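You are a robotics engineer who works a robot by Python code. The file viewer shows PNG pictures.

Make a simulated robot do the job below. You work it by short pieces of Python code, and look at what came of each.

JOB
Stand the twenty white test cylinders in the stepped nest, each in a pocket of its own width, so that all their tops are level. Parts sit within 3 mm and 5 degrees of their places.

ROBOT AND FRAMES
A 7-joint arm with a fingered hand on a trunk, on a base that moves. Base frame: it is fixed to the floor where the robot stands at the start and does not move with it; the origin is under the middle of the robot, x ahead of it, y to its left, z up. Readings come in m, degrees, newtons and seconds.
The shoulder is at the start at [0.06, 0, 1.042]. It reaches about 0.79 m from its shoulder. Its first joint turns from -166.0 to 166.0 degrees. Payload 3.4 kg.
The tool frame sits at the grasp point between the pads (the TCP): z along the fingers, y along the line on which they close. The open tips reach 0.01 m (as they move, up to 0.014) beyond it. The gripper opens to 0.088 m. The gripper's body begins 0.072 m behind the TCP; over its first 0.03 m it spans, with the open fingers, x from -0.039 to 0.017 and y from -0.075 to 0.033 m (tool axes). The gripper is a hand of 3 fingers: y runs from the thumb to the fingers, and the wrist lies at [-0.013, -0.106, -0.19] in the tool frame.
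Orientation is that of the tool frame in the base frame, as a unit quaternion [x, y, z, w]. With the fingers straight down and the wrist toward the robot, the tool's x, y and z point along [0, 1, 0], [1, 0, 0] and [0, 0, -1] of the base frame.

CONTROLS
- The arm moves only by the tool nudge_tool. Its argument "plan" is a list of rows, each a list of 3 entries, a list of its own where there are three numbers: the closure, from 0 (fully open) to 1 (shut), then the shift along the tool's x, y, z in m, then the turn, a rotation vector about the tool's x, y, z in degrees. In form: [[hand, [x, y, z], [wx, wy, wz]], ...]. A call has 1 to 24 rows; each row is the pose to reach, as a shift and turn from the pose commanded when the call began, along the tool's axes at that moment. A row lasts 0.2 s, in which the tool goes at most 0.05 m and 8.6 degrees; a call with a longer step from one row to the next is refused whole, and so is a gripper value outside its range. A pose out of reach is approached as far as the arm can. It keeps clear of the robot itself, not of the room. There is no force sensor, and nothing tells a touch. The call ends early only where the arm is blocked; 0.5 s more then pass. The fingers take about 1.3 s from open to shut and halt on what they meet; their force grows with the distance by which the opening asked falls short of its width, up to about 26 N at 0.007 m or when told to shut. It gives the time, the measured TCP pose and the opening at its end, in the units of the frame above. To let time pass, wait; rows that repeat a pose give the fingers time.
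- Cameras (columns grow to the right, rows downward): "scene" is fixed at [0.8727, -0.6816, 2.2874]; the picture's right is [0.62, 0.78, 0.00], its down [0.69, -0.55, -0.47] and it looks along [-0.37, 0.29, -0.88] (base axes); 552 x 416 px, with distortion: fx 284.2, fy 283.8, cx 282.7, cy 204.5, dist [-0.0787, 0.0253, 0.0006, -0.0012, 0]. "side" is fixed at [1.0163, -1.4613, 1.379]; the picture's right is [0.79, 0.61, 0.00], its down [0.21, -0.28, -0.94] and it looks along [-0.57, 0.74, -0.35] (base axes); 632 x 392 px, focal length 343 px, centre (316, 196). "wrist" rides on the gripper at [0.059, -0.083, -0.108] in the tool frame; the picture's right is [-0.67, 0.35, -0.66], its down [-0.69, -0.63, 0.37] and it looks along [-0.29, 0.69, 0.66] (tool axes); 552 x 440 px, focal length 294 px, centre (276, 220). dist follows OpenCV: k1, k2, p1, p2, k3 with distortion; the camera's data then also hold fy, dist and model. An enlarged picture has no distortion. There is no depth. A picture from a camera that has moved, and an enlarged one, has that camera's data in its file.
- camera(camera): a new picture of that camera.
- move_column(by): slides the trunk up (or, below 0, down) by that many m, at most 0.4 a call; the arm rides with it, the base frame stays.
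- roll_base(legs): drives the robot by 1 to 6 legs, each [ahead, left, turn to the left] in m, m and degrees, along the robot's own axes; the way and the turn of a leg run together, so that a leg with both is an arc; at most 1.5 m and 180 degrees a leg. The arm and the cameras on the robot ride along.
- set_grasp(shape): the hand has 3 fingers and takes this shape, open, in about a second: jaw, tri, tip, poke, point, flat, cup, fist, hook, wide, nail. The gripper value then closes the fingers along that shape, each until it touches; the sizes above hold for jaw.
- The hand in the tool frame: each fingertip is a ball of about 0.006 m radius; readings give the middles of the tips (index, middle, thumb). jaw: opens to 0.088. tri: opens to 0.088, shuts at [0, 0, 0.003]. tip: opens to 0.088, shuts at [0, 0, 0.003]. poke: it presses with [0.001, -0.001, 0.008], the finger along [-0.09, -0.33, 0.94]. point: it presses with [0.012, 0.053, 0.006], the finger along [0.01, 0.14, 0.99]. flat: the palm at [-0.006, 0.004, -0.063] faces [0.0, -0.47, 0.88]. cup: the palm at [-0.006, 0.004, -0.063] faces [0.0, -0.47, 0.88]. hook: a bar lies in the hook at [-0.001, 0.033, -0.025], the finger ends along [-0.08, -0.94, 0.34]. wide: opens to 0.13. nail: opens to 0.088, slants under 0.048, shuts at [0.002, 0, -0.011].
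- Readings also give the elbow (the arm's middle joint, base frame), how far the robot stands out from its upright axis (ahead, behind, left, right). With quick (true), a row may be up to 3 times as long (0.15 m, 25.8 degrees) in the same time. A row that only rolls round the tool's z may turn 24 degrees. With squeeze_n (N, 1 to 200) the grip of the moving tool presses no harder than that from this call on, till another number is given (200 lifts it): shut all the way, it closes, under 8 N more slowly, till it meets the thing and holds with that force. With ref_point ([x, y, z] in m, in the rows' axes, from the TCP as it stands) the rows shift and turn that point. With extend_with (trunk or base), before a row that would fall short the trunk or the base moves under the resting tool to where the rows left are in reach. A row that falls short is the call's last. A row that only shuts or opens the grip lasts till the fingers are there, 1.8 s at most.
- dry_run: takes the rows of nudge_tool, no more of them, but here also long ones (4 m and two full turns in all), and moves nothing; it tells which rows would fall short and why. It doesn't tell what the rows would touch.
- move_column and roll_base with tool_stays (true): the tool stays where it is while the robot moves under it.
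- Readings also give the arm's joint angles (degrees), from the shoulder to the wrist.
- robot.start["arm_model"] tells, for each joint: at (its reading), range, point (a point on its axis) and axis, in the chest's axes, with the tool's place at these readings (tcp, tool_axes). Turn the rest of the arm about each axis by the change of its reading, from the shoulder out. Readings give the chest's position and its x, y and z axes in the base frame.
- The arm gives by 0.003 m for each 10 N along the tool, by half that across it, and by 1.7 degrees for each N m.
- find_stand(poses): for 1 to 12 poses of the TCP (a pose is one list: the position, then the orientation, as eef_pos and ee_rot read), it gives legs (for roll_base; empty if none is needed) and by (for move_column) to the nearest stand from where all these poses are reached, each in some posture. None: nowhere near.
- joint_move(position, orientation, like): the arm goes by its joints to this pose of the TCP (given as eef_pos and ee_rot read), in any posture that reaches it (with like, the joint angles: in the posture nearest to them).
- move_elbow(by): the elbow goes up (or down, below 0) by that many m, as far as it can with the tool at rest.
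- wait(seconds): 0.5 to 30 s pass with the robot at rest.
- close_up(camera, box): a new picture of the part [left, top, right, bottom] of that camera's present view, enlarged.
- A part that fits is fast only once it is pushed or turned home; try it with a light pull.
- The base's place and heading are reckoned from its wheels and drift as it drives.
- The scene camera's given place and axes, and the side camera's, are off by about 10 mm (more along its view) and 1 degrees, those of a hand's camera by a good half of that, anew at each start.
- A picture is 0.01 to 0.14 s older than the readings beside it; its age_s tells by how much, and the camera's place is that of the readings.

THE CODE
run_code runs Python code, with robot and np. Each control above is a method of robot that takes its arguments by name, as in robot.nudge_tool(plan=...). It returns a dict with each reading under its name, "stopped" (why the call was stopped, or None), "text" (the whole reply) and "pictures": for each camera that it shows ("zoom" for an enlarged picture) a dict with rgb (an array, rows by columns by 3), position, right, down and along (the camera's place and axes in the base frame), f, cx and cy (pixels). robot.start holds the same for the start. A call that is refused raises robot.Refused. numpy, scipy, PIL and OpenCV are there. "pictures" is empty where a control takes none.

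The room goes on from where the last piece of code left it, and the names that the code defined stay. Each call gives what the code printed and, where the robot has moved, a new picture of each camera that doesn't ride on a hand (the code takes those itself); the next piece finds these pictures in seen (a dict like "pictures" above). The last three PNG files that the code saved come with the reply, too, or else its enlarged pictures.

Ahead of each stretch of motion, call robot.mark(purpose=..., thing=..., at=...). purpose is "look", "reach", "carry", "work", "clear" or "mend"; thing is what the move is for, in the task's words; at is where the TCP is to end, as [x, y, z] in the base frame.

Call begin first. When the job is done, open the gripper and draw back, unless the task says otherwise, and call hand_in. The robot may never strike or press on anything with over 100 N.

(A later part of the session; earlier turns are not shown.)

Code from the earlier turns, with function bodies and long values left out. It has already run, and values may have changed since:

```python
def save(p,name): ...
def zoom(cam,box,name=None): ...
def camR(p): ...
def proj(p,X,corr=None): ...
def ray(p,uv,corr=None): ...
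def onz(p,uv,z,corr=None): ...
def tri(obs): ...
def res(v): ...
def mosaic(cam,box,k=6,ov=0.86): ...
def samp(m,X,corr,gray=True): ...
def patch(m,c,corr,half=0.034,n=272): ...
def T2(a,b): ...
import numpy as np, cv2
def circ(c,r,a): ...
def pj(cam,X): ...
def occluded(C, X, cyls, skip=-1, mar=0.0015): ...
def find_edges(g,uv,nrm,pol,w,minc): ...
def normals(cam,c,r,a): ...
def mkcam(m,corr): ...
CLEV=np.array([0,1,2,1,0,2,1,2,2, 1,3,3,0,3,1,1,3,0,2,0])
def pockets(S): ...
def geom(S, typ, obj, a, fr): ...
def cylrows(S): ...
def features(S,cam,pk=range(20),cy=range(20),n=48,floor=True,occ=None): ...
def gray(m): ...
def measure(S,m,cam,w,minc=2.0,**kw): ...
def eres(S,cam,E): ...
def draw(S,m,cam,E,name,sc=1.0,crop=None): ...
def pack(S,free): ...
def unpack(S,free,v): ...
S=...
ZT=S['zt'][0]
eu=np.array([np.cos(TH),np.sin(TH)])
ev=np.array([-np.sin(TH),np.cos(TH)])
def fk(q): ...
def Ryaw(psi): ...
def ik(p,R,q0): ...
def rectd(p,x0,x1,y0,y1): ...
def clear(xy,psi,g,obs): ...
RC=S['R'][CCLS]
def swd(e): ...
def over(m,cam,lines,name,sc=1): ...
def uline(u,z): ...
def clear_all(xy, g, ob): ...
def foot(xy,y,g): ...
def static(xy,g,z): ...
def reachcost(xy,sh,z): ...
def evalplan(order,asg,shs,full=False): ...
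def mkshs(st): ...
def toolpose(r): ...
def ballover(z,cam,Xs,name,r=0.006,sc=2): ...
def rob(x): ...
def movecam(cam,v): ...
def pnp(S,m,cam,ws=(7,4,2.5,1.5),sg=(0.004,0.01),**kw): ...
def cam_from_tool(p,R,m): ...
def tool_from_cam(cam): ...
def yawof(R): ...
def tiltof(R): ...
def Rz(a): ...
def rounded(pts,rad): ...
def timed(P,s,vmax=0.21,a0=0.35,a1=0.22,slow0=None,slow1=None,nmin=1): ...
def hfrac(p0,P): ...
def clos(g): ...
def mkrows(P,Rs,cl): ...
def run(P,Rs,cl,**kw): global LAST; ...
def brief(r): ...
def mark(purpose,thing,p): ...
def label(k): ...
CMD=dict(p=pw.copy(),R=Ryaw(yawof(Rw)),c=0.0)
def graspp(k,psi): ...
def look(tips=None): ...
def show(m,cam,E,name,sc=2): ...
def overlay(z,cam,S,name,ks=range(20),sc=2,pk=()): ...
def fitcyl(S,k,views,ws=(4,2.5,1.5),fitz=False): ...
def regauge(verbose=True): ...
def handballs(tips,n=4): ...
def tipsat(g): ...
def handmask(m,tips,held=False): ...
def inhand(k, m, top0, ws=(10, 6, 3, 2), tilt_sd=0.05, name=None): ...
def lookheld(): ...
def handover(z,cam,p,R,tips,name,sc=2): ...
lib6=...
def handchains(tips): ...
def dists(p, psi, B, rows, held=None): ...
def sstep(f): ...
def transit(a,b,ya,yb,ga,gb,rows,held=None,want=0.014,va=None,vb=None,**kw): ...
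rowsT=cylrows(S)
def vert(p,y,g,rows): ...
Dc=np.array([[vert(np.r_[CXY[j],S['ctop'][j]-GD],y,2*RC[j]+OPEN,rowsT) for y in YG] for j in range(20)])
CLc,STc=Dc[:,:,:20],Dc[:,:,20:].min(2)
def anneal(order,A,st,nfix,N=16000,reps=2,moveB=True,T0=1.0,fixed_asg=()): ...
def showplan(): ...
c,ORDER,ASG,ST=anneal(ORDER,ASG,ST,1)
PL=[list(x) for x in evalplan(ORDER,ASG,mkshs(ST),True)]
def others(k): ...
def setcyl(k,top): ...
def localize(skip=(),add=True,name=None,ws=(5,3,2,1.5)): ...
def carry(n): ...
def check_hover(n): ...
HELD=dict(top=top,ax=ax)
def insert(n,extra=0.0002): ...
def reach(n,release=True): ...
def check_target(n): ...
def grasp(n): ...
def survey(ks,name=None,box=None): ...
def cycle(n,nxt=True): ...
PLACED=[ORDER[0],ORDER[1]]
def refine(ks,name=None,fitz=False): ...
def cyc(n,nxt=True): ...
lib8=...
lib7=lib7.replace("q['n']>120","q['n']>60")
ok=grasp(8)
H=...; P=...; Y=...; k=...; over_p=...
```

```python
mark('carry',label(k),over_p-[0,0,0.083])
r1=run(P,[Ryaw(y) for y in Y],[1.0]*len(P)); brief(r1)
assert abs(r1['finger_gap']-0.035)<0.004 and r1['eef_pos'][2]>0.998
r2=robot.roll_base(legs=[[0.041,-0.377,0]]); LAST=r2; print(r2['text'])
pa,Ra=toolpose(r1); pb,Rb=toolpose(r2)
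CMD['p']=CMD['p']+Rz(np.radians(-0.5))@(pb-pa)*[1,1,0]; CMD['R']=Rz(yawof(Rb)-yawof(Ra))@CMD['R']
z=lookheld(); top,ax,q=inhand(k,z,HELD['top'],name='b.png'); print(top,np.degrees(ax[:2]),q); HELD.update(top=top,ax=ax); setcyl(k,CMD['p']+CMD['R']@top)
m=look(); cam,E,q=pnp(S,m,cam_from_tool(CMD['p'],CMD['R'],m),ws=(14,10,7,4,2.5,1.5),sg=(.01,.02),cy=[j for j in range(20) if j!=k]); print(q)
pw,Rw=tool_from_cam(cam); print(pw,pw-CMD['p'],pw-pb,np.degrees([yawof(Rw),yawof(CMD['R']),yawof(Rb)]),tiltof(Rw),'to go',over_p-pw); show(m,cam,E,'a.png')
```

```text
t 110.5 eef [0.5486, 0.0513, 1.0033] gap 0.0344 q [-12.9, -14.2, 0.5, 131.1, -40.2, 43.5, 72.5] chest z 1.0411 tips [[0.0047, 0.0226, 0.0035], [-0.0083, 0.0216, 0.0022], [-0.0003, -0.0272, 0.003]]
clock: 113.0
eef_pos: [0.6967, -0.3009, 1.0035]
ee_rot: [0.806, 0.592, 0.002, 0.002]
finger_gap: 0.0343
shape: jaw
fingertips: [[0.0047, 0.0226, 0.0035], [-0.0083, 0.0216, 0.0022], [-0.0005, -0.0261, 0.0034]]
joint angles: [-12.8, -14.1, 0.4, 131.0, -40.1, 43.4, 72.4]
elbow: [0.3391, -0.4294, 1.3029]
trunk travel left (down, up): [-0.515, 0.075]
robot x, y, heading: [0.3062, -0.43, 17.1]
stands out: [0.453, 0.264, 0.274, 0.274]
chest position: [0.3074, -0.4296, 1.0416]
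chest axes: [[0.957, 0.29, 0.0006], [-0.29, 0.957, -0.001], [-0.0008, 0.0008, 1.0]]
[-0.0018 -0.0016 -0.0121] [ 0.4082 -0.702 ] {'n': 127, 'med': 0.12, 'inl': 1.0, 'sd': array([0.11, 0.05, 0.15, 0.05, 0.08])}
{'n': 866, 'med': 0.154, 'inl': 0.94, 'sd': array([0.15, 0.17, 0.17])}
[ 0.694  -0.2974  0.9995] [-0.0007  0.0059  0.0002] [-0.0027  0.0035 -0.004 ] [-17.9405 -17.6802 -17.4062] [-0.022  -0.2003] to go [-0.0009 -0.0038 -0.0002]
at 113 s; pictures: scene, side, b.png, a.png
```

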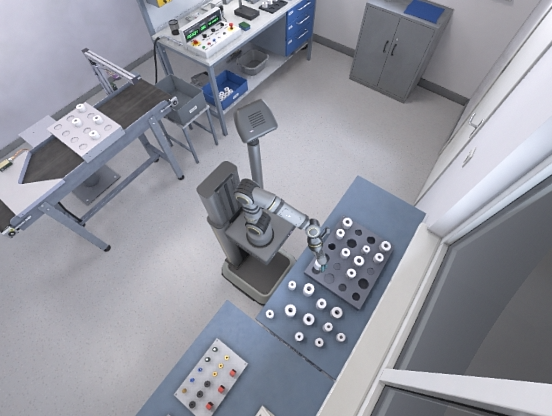

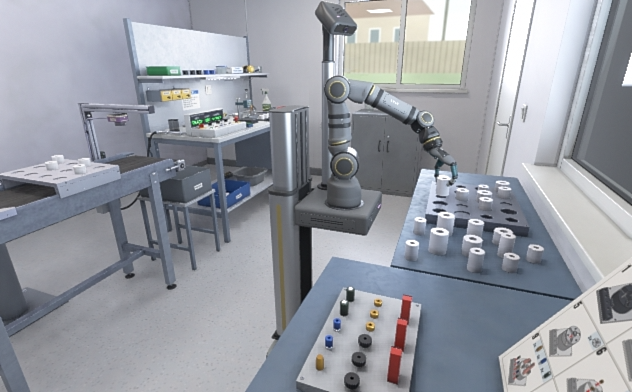

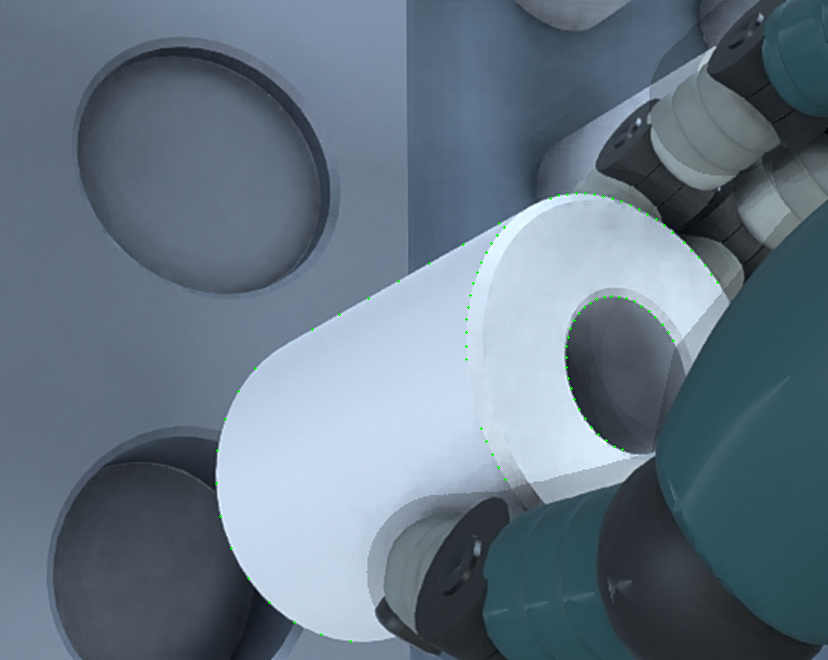

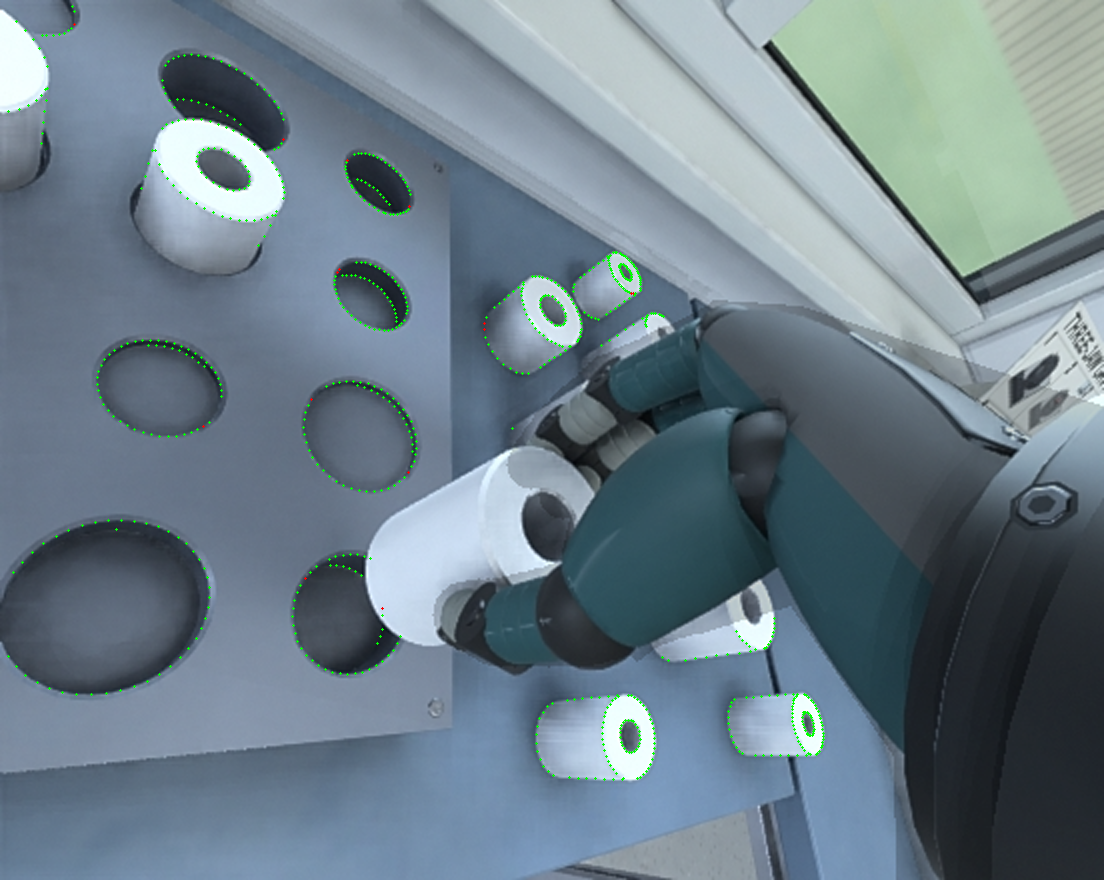

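```python
CMD['p']=pw.copy(); CMD['R']=Ryaw(np.radians(-17.75)); OBS=[dict(pc=CMD['p'].copy(),Rc=CMD['R'].copy(),pw=pw.copy(),yw=yawof(Rw),w=1.0)]; W2B=pw-pb
psi=yawof(CMD['R']); footT=HELD['top']+H*HELD['ax']; b=np.r_[pockets(S)[ASG[k]],ZT+0.008]-Ryaw(psi)@footT
P=timed(*rounded([CMD['p'],b],[]),a0=.25,a1=.2); mark('carry',label(k),b-[0,0,0.03])
r=run(P,[Ryaw(psi)]*len(P),[1.0]*len(P)); brief(r)
ok=check_hover(8) and insert(8); print(ok)
CXY=S['cxy'].reshape(20,2).copy()
survey(range(20),None,box=([258,280,350,349],))
```

```text
t 114.4 eef [0.6973, -0.3031, 0.9501] gap 0.0343 q [-10.2, -8.6, 2.3, 136.7, -49.4, 35.0, 84.0] chest z 1.0416 tips [[0.0047, 0.0226, 0.0035], [-0.0083, 0.0216, 0.0022], [-0.0005, -0.0261, 0.0034]]
 in hand top mm [ -1.6  -1.7 -12.2] tilt deg [-0.29 -0.58] {'n': 129, 'med': 0.12, 'inl': 0.99, 'sd': array([0.11, 0.04, 0.15, 0.05, 0.08])}
 loc n 695 med 0.162 inl 0.95 sd [0.12 0.15 0.15] | hand-cmd mm [ 0.3 -0.1  0.1] deg [-0.03 -0.2  -0.2 ]
 foot - pocket mm [ 0.4 -0.6  8.2] lean deg [-0.45 -0.12]
 t 116.1 gap 0.0345 rows 6
 loc n 650 med 0.154 inl 0.96 sd [0.1  0.13 0.14] | hand-cmd mm [ 0.9 -0.7  0.3] deg [-0.09 -0.36 -0.21]
 seated: top error mm [ 1.  -0.5 -0.2] lean [ 0.37 -0.24] slip mm [0.2 0.2 0.4] 0.98
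True
[('R0', (0.0, -0.1), (88, 0.1)), ('R1', (0.2, -0.1), (91, 0.1)), ('R2', (0.0, -0.1), (87, 0.09)), ('R3', (0.1, -0.1), (90, 0.1)), ('R4', (0.1, -0.1), (91, 0.09)), ('R5', (0.0, -0.2), (94, 0.09)), ('R6', (0.1, -0.1), (91, 0.07)), ('R7', (0.0, -0.1), (86, 0.1)), ('R8', (0.0, -0.1), (94, 0.1)), ('R9', (0.1, -0.1), (92, 0.1)), ('R10', (0.0, -0.1), (92, 0.14))]
at 116 s; pictures: scene, side, b.png, a.png
```

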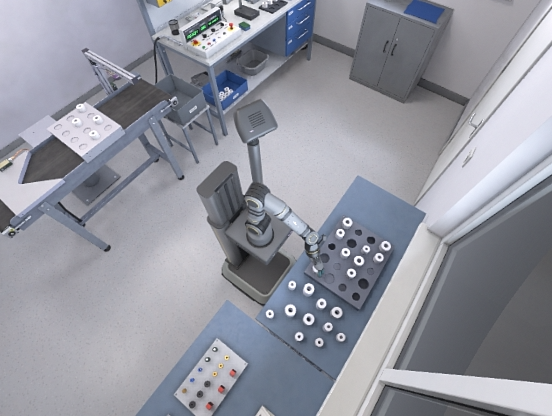

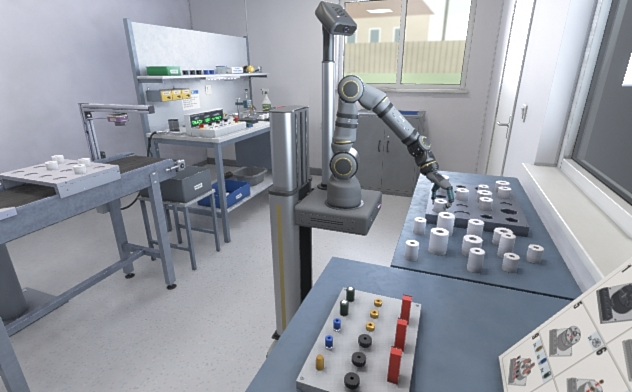

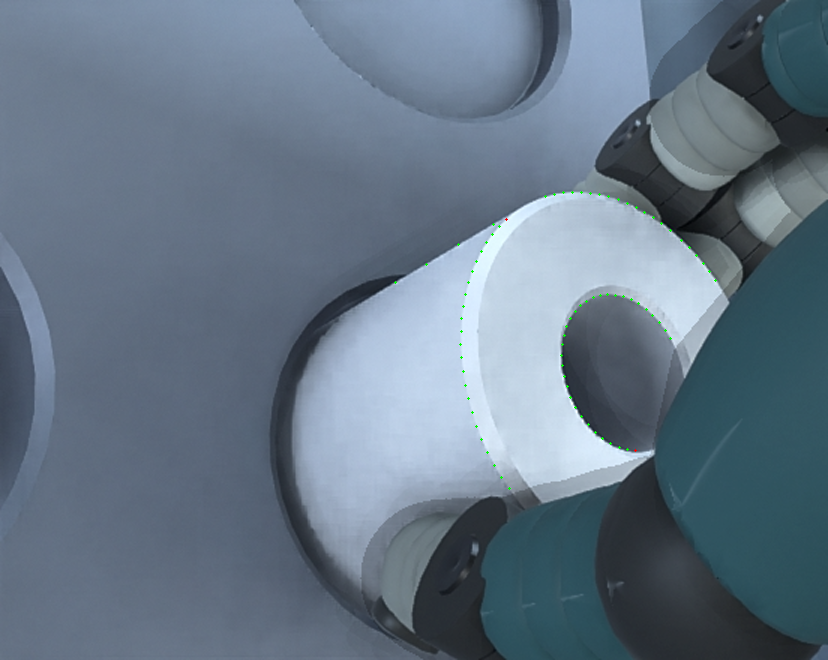

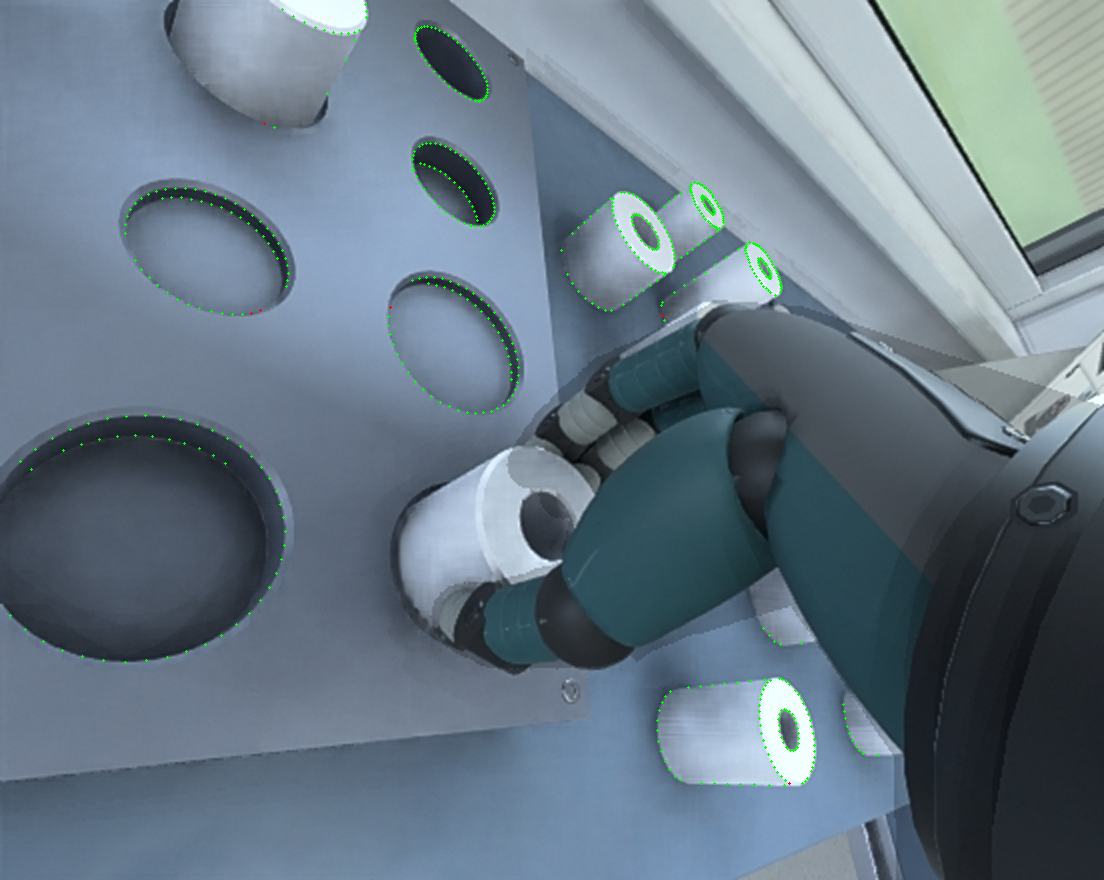

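```python
STc[17]=Dc[17,:,20:].min(1)-0.003
cb=np.array(r2['chest position'][:2])+W2B[:2]+[0.001,0.002]; ST[1]=[cb@eu,cb@ev]; print(ST)
CXY=rowsT[:,:2].copy()
oldPL=[list(x) for x in PL]
c,ORDER2,ASG2,_=anneal(ORDER,ASG,ST,9,N=14000,reps=2,moveB=False,fixed_asg=set(ORDER[:9]))
assert ORDER2[:9]==ORDER[:9] and all(ASG2[j]==ASG[j] for j in ORDER[:9])
ORDER,ASG=ORDER2,ASG2; PL=[list(x) for x in evalplan(ORDER,ASG,mkshs(ST),True)]; PL[:18]=oldPL[:18]; print(c); showplan()
```

```text
[[ 0.127  -0.1225]
 [ 0.1767 -0.492 ]]
40.05900612683718
0 L0 W1 L0 -> 1 yaw 20 cl 14 wd 0.323 | yaw 20 cl 260 wd 0.326
1 L1 W1 L1 -> 7 yaw 20 cl 47 wd 0.427 | yaw 15 cl 53 wd 0.424
2 L4 W2 L0 -> 12 yaw 15 cl 55 wd 0.414 | yaw -5 cl 13 wd 0.478
3 L8 W0 L2 -> 11 yaw 10 cl 15 wd 0.513 | yaw 10 cl 40 wd 0.459
4 L6 W2 L1 -> 15 yaw 35 cl 14 wd 0.439 | yaw 20 cl 31 wd 0.522
5 L7 W1 L2 -> 13 yaw 20 cl 28 wd 0.535 | yaw 10 cl 46 wd 0.523
6 L5 W2 L2 -> 0 yaw 10 cl 24 wd 0.352 | yaw 10 cl 46 wd 0.293
7 L3 W1 L1 -> 16 yaw 10 cl 80 wd 0.276 | yaw 10 cl 13 wd 0.532
8 L2 W1 L2 -> 4 yaw 20 cl 61 wd 0.532 | yaw -18 cl 112 wd 0.430
9 R4 W2 L3 -> 18 yaw -10 cl 28 wd 0.314 | yaw -5 cl 13 wd 0.482
10 R3 W2 L0 -> 9 yaw -5 cl 22 wd 0.437 | yaw -5 cl 13 wd 0.319
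11 R6 W2 L1 -> 3 yaw -10 cl 32 wd 0.382 | yaw -10 cl 25 wd 0.273
12 R5 W0 L1 -> 14 yaw -10 cl 102 wd 0.315 | yaw -10 cl 14 wd 0.398
13 R10 W0 L0 -> 17 yaw -10 cl 38 wd 0.491 | yaw -10 cl 14 wd 0.512
14 R8 W0 L0 -> 8 yaw -20 cl 13 wd 0.530 | yaw -15 cl 13 wd 0.348
15 R9 W0 L2 -> 19 yaw -15 cl 102 wd 0.431 | yaw 5 cl 16 wd 0.466
16 R7 W0 L3 -> 2 yaw 5 cl 46 wd 0.462 | yaw 60 cl 15 wd 0.288
17 R1 W2 L3 -> 6 yaw 30 cl 14 wd 0.298 | yaw 55 cl 14 wd 0.382
18 R0 W0 L1 -> 5 yaw 45 cl 58 wd 0.274 | yaw 45 cl 14 wd 0.419
19 R2 W1 L3 -> 10 yaw 25 cl 67 wd 0.380 | yaw 65 cl 15 wd 0.492
at 116 s; pictures: none, as the robot has not moved
```

```python
SH=np.r_[(ST[1][0]+.06)*eu+ST[1][1]*ev,1.042-0.004]
src=lib6[lib6.index('def transit'):].replace("        Q=np.c_[np.vstack([a,P])","        wd=np.array([np.linalg.norm(p+Ryaw(y)@[-0.0127,-0.1059,-0.19]-SH) for p,y in zip(P,Y)])\n        if wd.min()<0.258 or wd.max()>0.566: continue\n        Q=np.c_[np.vstack([a,P])").replace("dict(n=len(P),top=round(P[:,2].max(),3),start=round(da.min()*1e3,1),mid=round(mid*1e3,1),end=round(db.min()*1e3,1))","'rows %d top %.3f clear %.0f/%.0f/%.0f wrist %.3f-%.3f'%(len(P),P[:,2].max(),da.min()*1e3,mid*1e3,db.min()*1e3,wd.min(),wd.max())")
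exec(src); open('lib6b.py','w').write(src)
_run=run
def run(P,Rs,cl,**kw):
    if len(P)>6:
        t=robot.dry_run(plan=mkrows(P,Rs,cl))['text']
        if not t.startswith('every row is in reach'): raise RuntimeError(t)
    return _run(P,Rs,cl,**kw)
ok=reach(9); print(ok)
PLACED.append(ORDER[8]); refine([ORDER[8]])
if ok: print(cyc(9))
```

```text
reach R4 rows 11 top 0.970 clear 6/16/15 wrist 0.270-0.329
 released, gap 0.0587 t 117.5
 t 120.4 gap 0.0656 q [-14.2, 5.8, -53.2, 124.7, 37.9, 18.5, -43.3] chest 1.0408
 loc n 620 med 0.111 inl 0.99 sd [0.1  0.18 0.11] | hand-cmd mm [-0.9 -1.  -1.5] deg [ 0.19 -0.28 -0.42]
 target shift mm [ 0. -0.] [(73, 0.09)]
True
 seated, error mm: L2 [ 0.5 -0.1  0.9]
# 9 R4 -> 18
 gripped: t 123.2 gap 0.0422 top mm [ -2.   -1.4 -10.7] tilt [-0.13 -0.48] n 118 inl 0.97
 carry rows 16 top 1.000 clear 32/19/8 wrist 0.322-0.498
 t 127.6 gap 0.0407 q [-37.5, 42.1, -37.9, 74.5, 5.9, 38.1, 32.3] chest 1.0406
 in hand top mm [ -2.1  -1.6 -10.9] tilt deg [ 1.29 -0.44] {'n': 120, 'med': 0.12, 'inl': 0.98, 'sd': array([0.11, 0.04, 0.15, 0.05, 0.08])}
 loc n 323 med 0.117 inl 0.96 sd [0.24 0.15 0.2 ] | hand-cmd mm [-1.2  0.7 -0.1] deg [ 0.03 -0.18 -0.17]
 foot - pocket mm [-1.   2.2  8.1] lean deg [-0.14  1.35]
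 t 129.4 gap 0.0407 rows 7
 loc n 246 med 0.142 inl 0.94 sd [0.17 0.11 0.17] | hand-cmd mm [ 0.5 -1.2  1. ] deg [-0.07 -0.09 -0.33]
 seated: top error mm [ 1. -2.  0.] lean [0.48 1.1 ] slip mm [-0.7  0.4  0.9] 0.97
CHECK FAILED after insert
False
at 129 s; pictures: scene, side, b.png, a.png
```

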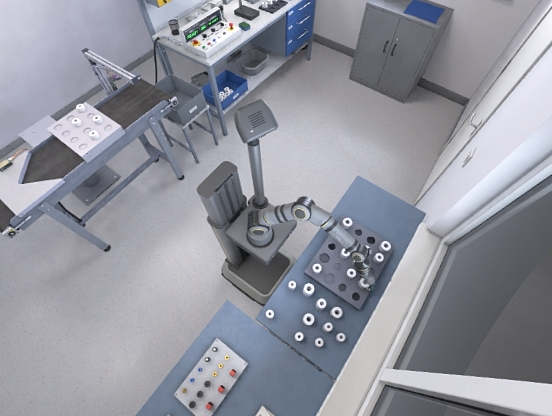

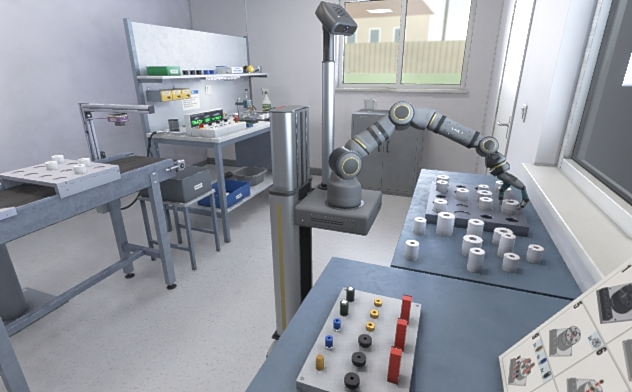

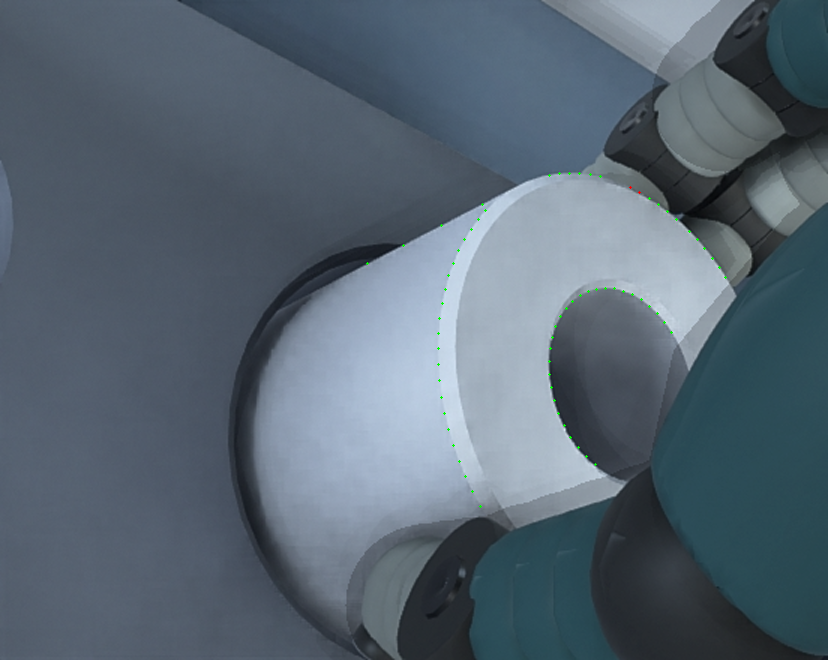

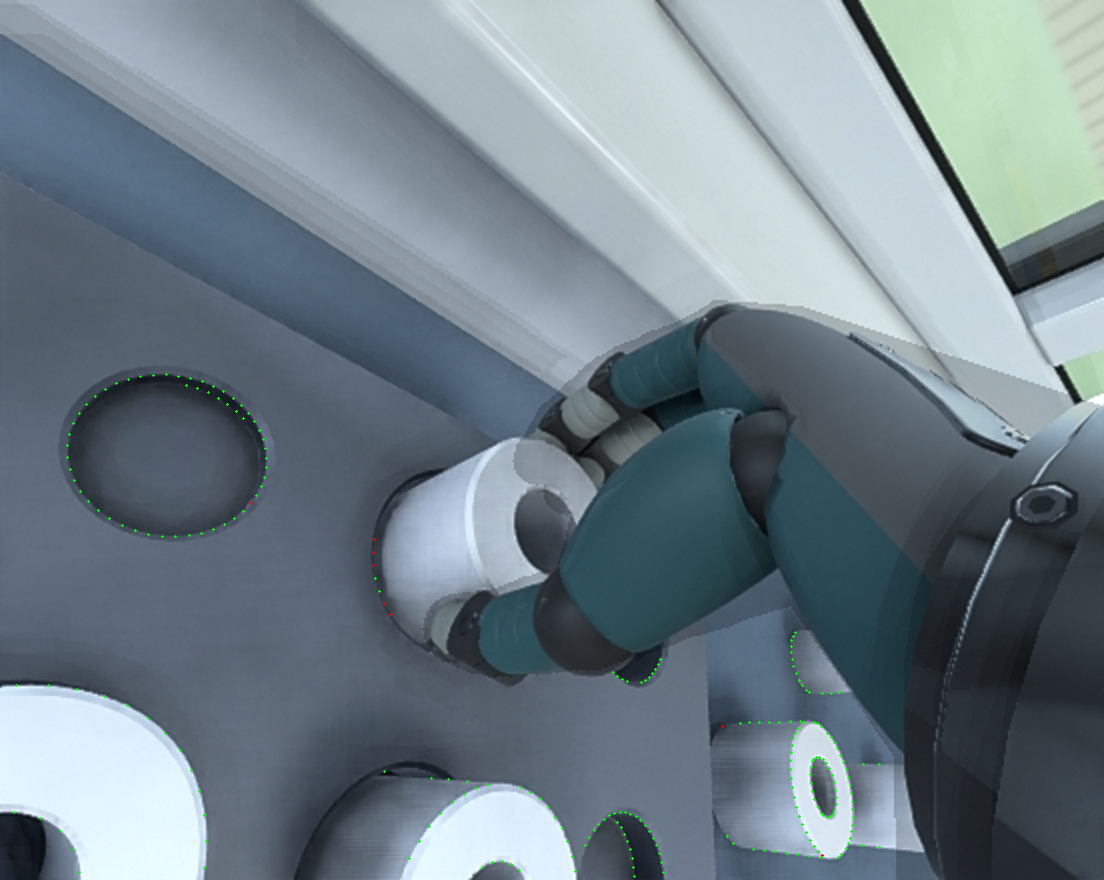

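```python
lib8=lib8.replace("np.linalg.norm(e[:2])<0.0018","np.linalg.norm(e[:2])<0.0026"); exec(lib8); open('lib8.py','w').write(lib8)
S['cxy'][2*ORDER[9]:2*ORDER[9]+2]=pockets(S)[ASG[ORDER[9]]]+[0.0004,-0.0007]
ok=reach(10); print(ok)
PLACED.append(ORDER[9]); v=refine([ORDER[8],ORDER[9]]); overlay(v[2][0],v[2][1],S,'b.png')
```

```text
reach R3 rows 10 top 0.962 clear 5/17/15 wrist 0.443-0.492
 released, gap 0.0647 t 130.6
 t 133.7 gap 0.0649 q [-8.7, 32.0, -25.0, 92.6, 14.4, 21.6, 1.1] chest 1.0406
 loc n 261 med 0.137 inl 0.97 sd [0.25 0.18 0.17] | hand-cmd mm [ 1.1 -0.8  1.4] deg [-0.09 -0.2  -0.18]
 target shift mm [-0.  -0.1] [(71, 0.14)]
True
 seated, error mm: L2 [ 0.6 -1.1  0.3]; R4 [ 0.  -1.   0.6]
at 134 s; pictures: scene, side, a.png, b.png
```

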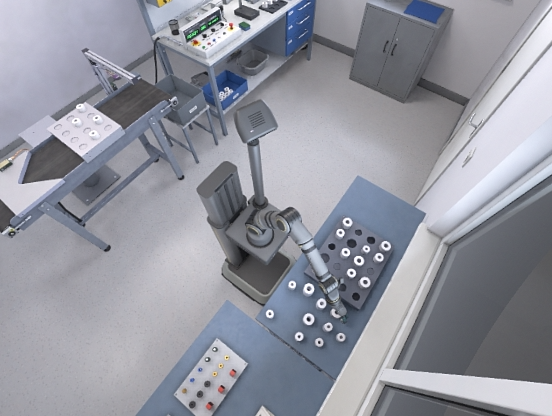

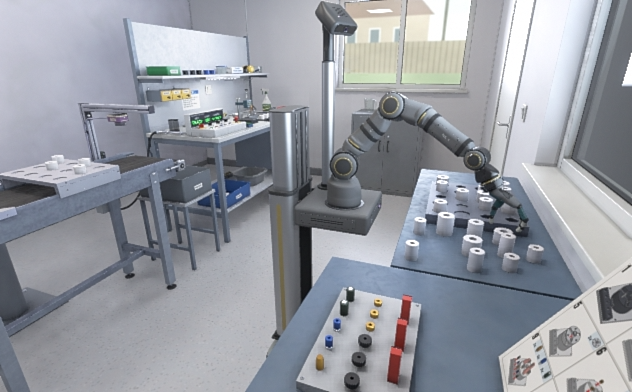

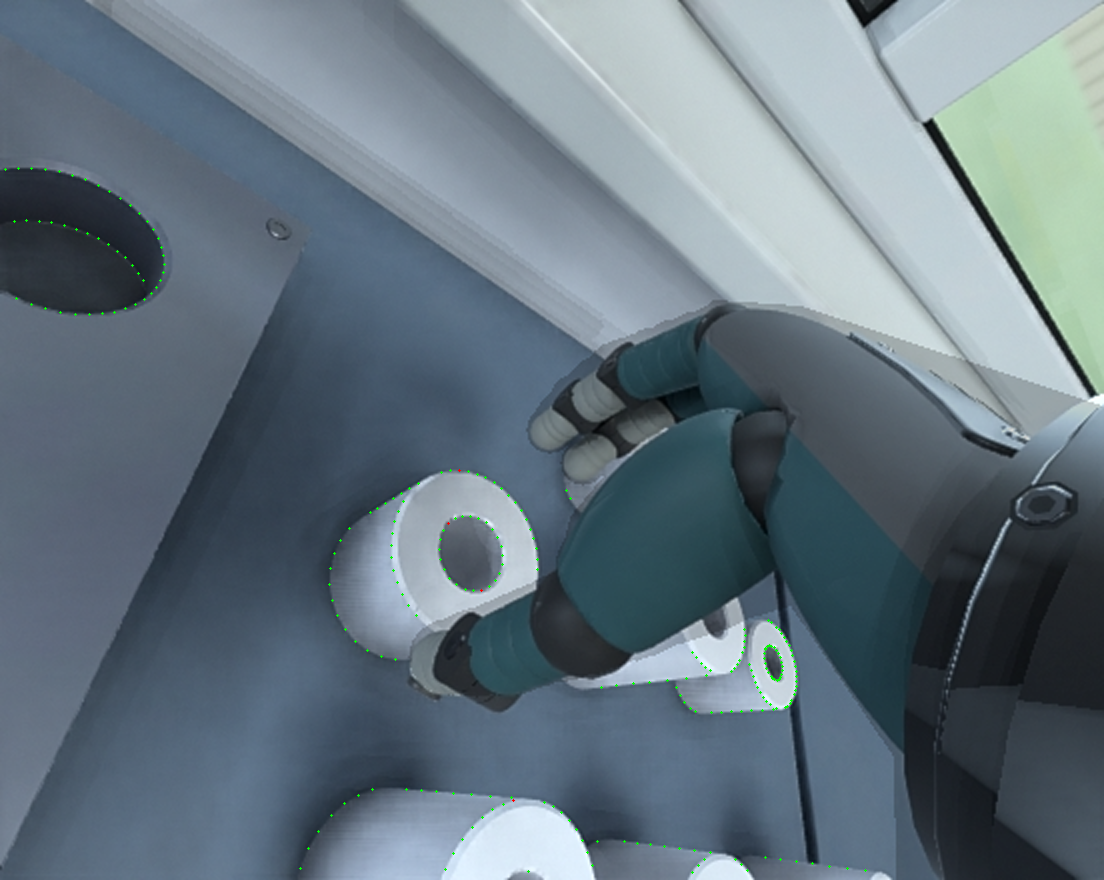

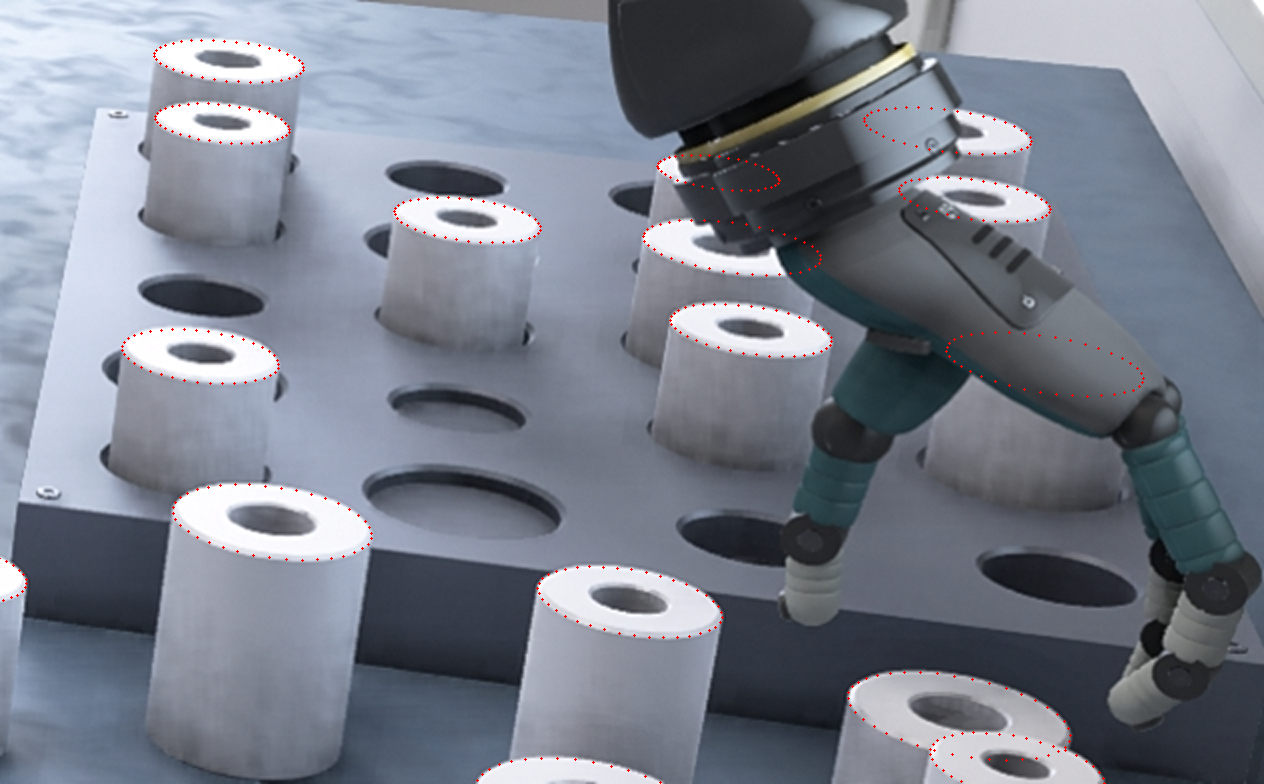

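```python
def cyc(n,nxt=True):
    ok=cycle(n,nxt)
    if ok and nxt: PLACED.append(ORDER[n]); refine(PLACED[-2:])
    return ok
print(cyc(10) and cyc(11))
```

```text
# 10 R3 -> 9
 gripped: t 136.2 gap 0.0436 top mm [ -2.2   0.3 -11.5] tilt [-0.   -0.26] n 118 inl 0.94
 carry rows 9 top 0.943 clear 24/15/8 wrist 0.331-0.439
 t 138.5 gap 0.042 q [-68.5, 12.9, -65.7, 124.1, -16.5, 17.7, 42.5] chest 1.0404
 in hand top mm [ -1.8  -0.3 -11.2] tilt deg [-0.43 -0.12] {'n': 121, 'med': 0.1, 'inl': 1.0, 'sd': array([0.1 , 0.03, 0.13, 0.08, 0.1 ])}
 loc n 503 med 0.212 inl 0.88 sd [0.13 0.17 0.15] | hand-cmd mm [-0.2 -1.   0.9] deg [ 0.06 -0.2  -0.12]
 foot - pocket mm [-0.6 -0.8  8.6] lean deg [ 0.04 -0.36]
 t 139.8 gap 0.0417 rows 4
 loc n 431 med 0.183 inl 0.88 sd [0.12 0.17 0.15] | hand-cmd mm [-0.5  0.2  0.9] deg [ 0.12 -0.07 -0.13]
 seated: top error mm [ 0.1  0.2 -0.1] lean [ 0.22 -0.37] slip mm [-0.6  0.6  0.6] 0.98
 reach R6 rows 10 top 0.970 clear 6/15/15 wrist 0.330-0.391
 released, gap 0.065 t 141.1
 t 143.6 gap 0.065 q [-2.3, 21.3, -33.5, 108.3, 35.6, 19.1, -29.4] chest 1.0415
 loc n 354 med 0.116 inl 0.99 sd [0.11 0.22 0.19] | hand-cmd mm [0.  0.2 0.6] deg [-0.07 -0.17 -0.09]
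 target shift mm [0. 0.] [(73, 0.12)]
 seated, error mm: R4 [-0.  -0.8 -0. ]; R3 [-0.3  0.9 -0.2]
# 11 R6 -> 3
 gripped: t 146.4 gap 0.0431 top mm [ -1.9  -0.6 -12.1] tilt [ 0.04 -0.21] n 124 inl 0.95
 carry rows 14 top 0.998 clear 35/14/8 wrist 0.289-0.389
 t 149.7 gap 0.0411 q [-48.4, -4.8, -21.7, 134.4, -54.3, 38.9, 93.1] chest 1.0419
 in hand top mm [ -2.4  -0.9 -12. ] tilt deg [ 1.34 -0.9 ] {'n': 125, 'med': 0.11, 'inl': 0.98, 'sd': array([0.1 , 0.04, 0.14, 0.06, 0.09])}
 loc n 658 med 0.165 inl 0.92 sd [0.1  0.14 0.17] | hand-cmd mm [-1.5 -0.4 -0. ] deg [-0.05 -0.13 -0.02]
 foot - pocket mm [-2.2  0.3  7.9] lean deg [-0.53  1.42]
 t 151.2 gap 0.0411 rows 5
 loc n 589 med 0.165 inl 0.94 sd [0.09 0.12 0.14] | hand-cmd mm [0.7 0.2 0.1] deg [ 0.37 -0.04 -0.13]
 seated: top error mm [ 1.5 -0.3 -0.5] lean [ 0.23 -0.  ] slip mm [-0.4  0.4  0.5] 0.99
 reach R5 rows 15 top 0.986 clear 6/24/15 wrist 0.262-0.327
 released, gap 0.0639 t 152.3
 t 156.1 gap 0.0494 q [-48.8, -44.0, -89.9, 125.7, -64.6, 29.3, 22.2] chest 1.0419
 loc n 253 med 0.115 inl 0.98 sd [0.22 0.43 0.48] | hand-cmd mm [-0.6 -0.2 -0.3] deg [-0.09 -0.3  -0.09]
 target shift mm [0. 0.] [(70, 0.13)]
 seated, error mm: R3 [-0.3  0.8 -0.1]; R6 [ 1.1  0.5 -0.1]
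True
at 156 s; pictures: scene, side, b.png, a.png
```

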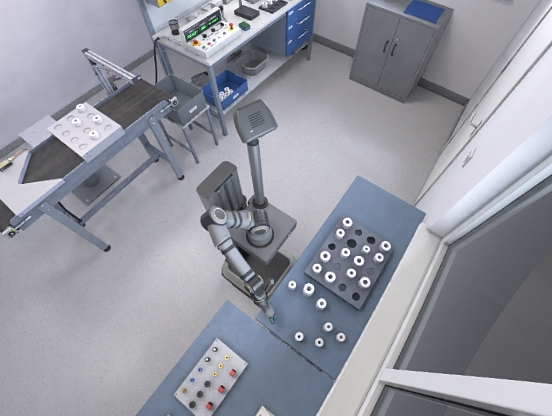

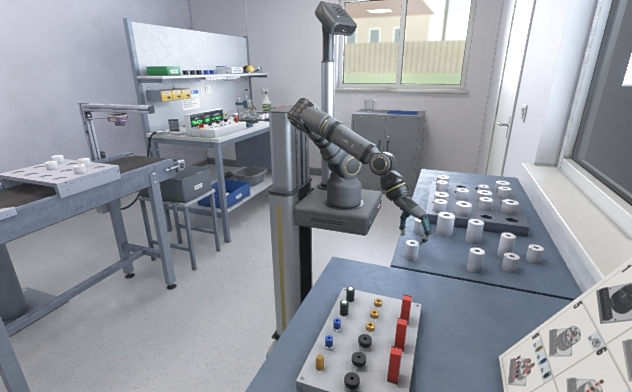

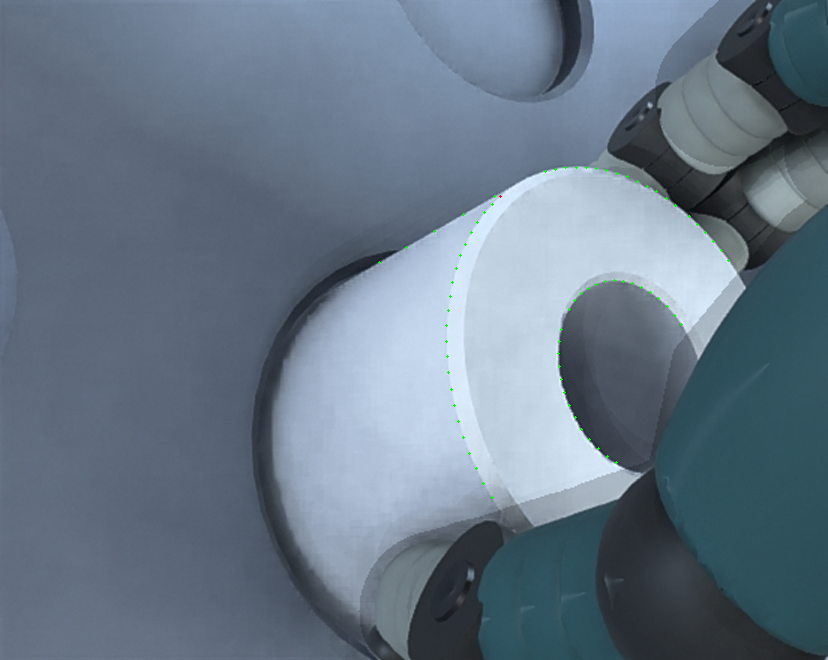

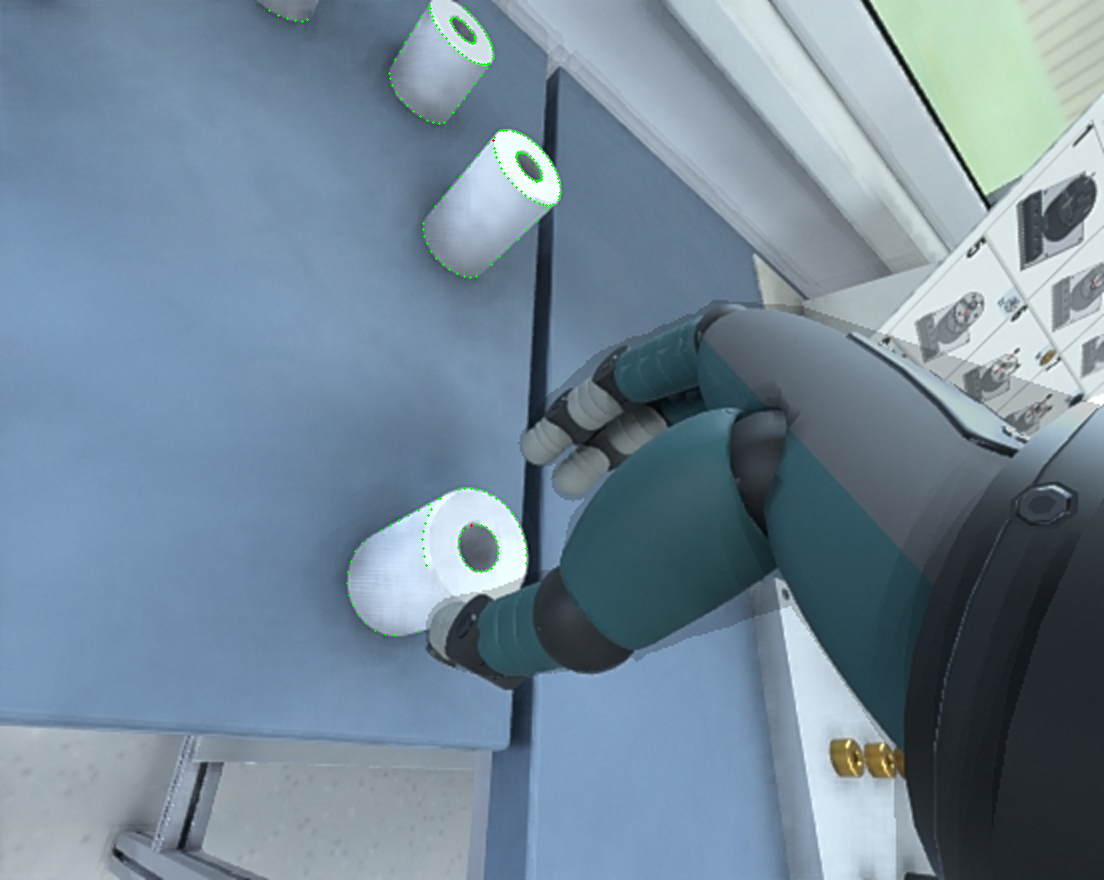

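```python
print(cyc(12)); print(LAST['elbow'])
```

```text
# 12 R5 -> 14
 gripped: t 158.6 gap 0.0288 top mm [ -2.3   0.2 -11.2] tilt [ 0.14 -0.63] n 133 inl 0.99
 carry rows 15 top 0.983 clear 106/21/8 wrist 0.319-0.411
 t 162.3 gap 0.0274 q [-139.4, -33.6, -121.2, 102.5, -74.6, 48.2, 81.0] chest 1.0413
 in hand top mm [ -2.2  -0.5 -11.3] tilt deg [0.91 0.01] {'n': 132, 'med': 0.12, 'inl': 0.98, 'sd': array([0.12, 0.06, 0.17, 0.07, 0.1 ])}
 loc n 402 med 0.136 inl 0.94 sd [0.14 0.11 0.13] | hand-cmd mm [ 1.6  1.6 -1.4] deg [-0.14 -0.24 -0.14]
 foot - pocket mm [1.8 2.3 6.7] lean deg [0.41 0.76]
 t 163.6 gap 0.0274 rows 5
 loc n 373 med 0.135 inl 0.93 sd [0.11 0.09 0.11] | hand-cmd mm [-0.1  0.6  0.3] deg [-0.04 -0.03 -0.1 ]
 seated: top error mm [-1.2 -0.6  1.1] lean [0.2  0.61] slip mm [-0.1 -0.   0. ] 0.95
 reach R10 rows 12 top 0.962 clear 6/11/15 wrist 0.406-0.496
 released, gap 0.0518 t 165.0
 t 168.0 gap 0.0512 q [-116.7, -57.2, -118.8, 74.9, -70.9, 42.5, 35.6] chest 1.0415
 loc n 271 med 0.104 inl 0.94 sd [0.16 0.18 0.14] | hand-cmd mm [-0.6 -0.6  1.8] deg [-0.   -0.43 -0.13]
 target shift mm [-0. -0.] [(75, 0.14)]
 seated, error mm: R6 [ 1.1  0.5 -0.1]; R5 [-0.9 -0.4 -0. ]
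True
[0.5444, -0.5549, 1.1699]
at 168 s; pictures: scene, side, b.png, a.png
```

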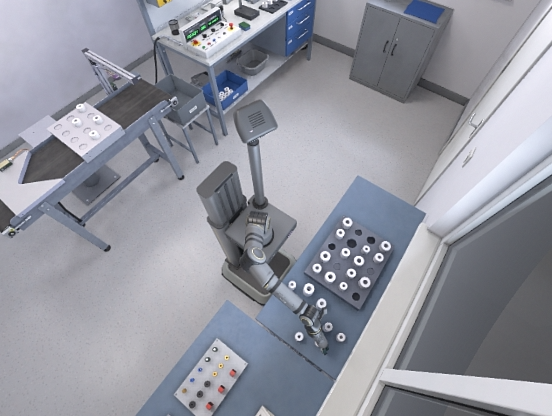

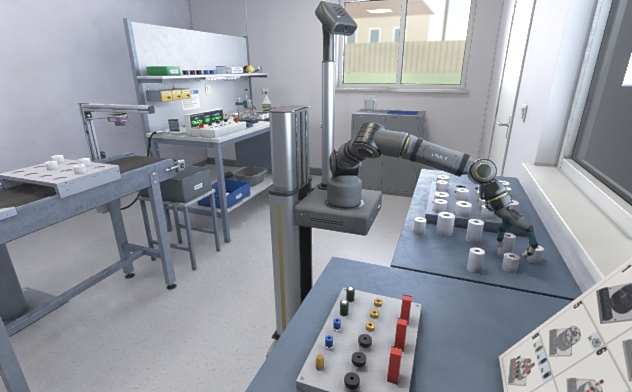

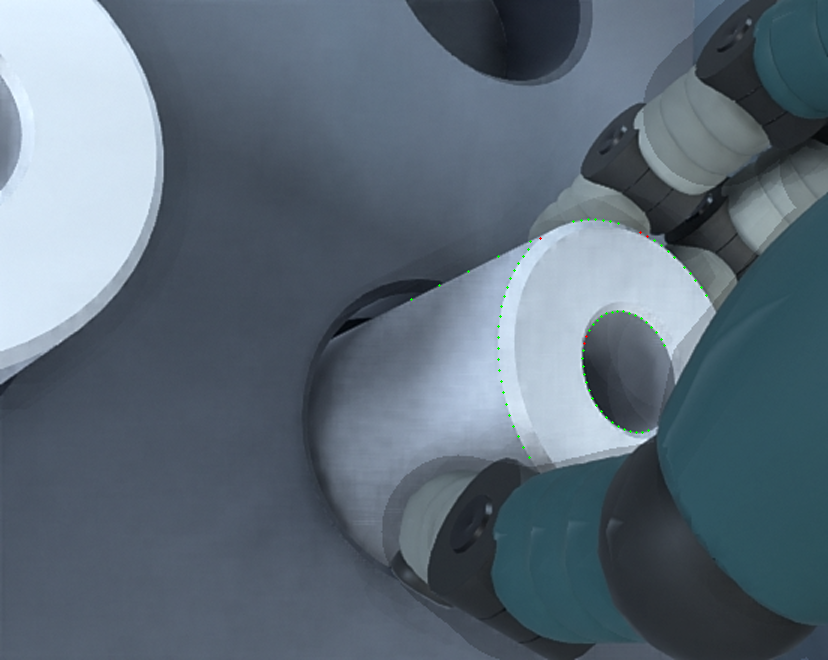

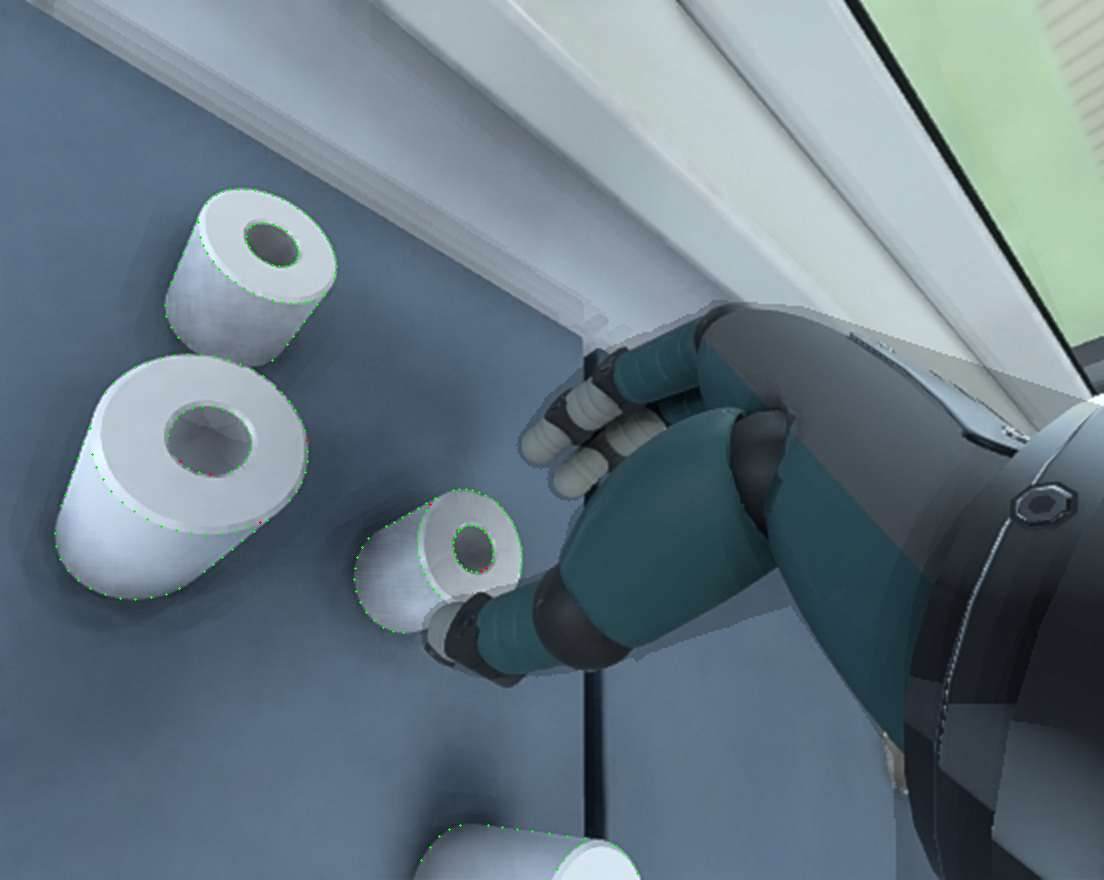

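```python
def route(ns):
    P=[];Rs=[]
    for n in ns:
        k=ORDER[n]; g=graspp(k,PL[2*n][0]); p=np.r_[pockets(S)[ASG[k]],0.9165]
        for q,y in ((g,PL[2*n][0]),(np.r_[g[:2],0.99],PL[2*n][0]),(np.r_[p[:2],0.99],PL[2*n+1][0]),(p,PL[2*n+1][0])): P.append(q); Rs.append(Ryaw(y))
    return P,Rs
for ns in ([13,14,15,16],[16,17,18,19]):
    P_,Rs_=route(ns)
    try: print(ns,robot.dry_run(plan=mkrows(P_,Rs_,[CMD['c']]*len(P_)))['text'])
    except robot.Refused as e: print(ns,'refused',e)
```

```text
[13, 14, 15, 16] would fall short: row 3, 4 (row 3: joint 1 at its end (1 is at the shoulder); short by 0.022 m and 0.0 degrees; another posture of the arm reaches the last pose; with extend_with the robot looks for a place from which the rows are in reach)
fingertips at the last pose, as now bent (base frame): [[0.662, -0.129, 0.915], [0.674, -0.137, 0.916], [0.636, -0.186, 0.916]]
[16, 17, 18, 19] would fall short: row 15, 16 (row 15: joint 1 at its end (1 is at the shoulder); short by 0.018 m and 2.0 degrees; another posture of the arm reaches the last pose; with extend_with the robot looks for a place from which the rows are in reach)
fingertips at the last pose, as now bent (base frame): [[0.762, 0.061, 0.916], [0.775, 0.054, 0.916], [0.741, 0.002, 0.917]]
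at 168 s; pictures: scene, side
```

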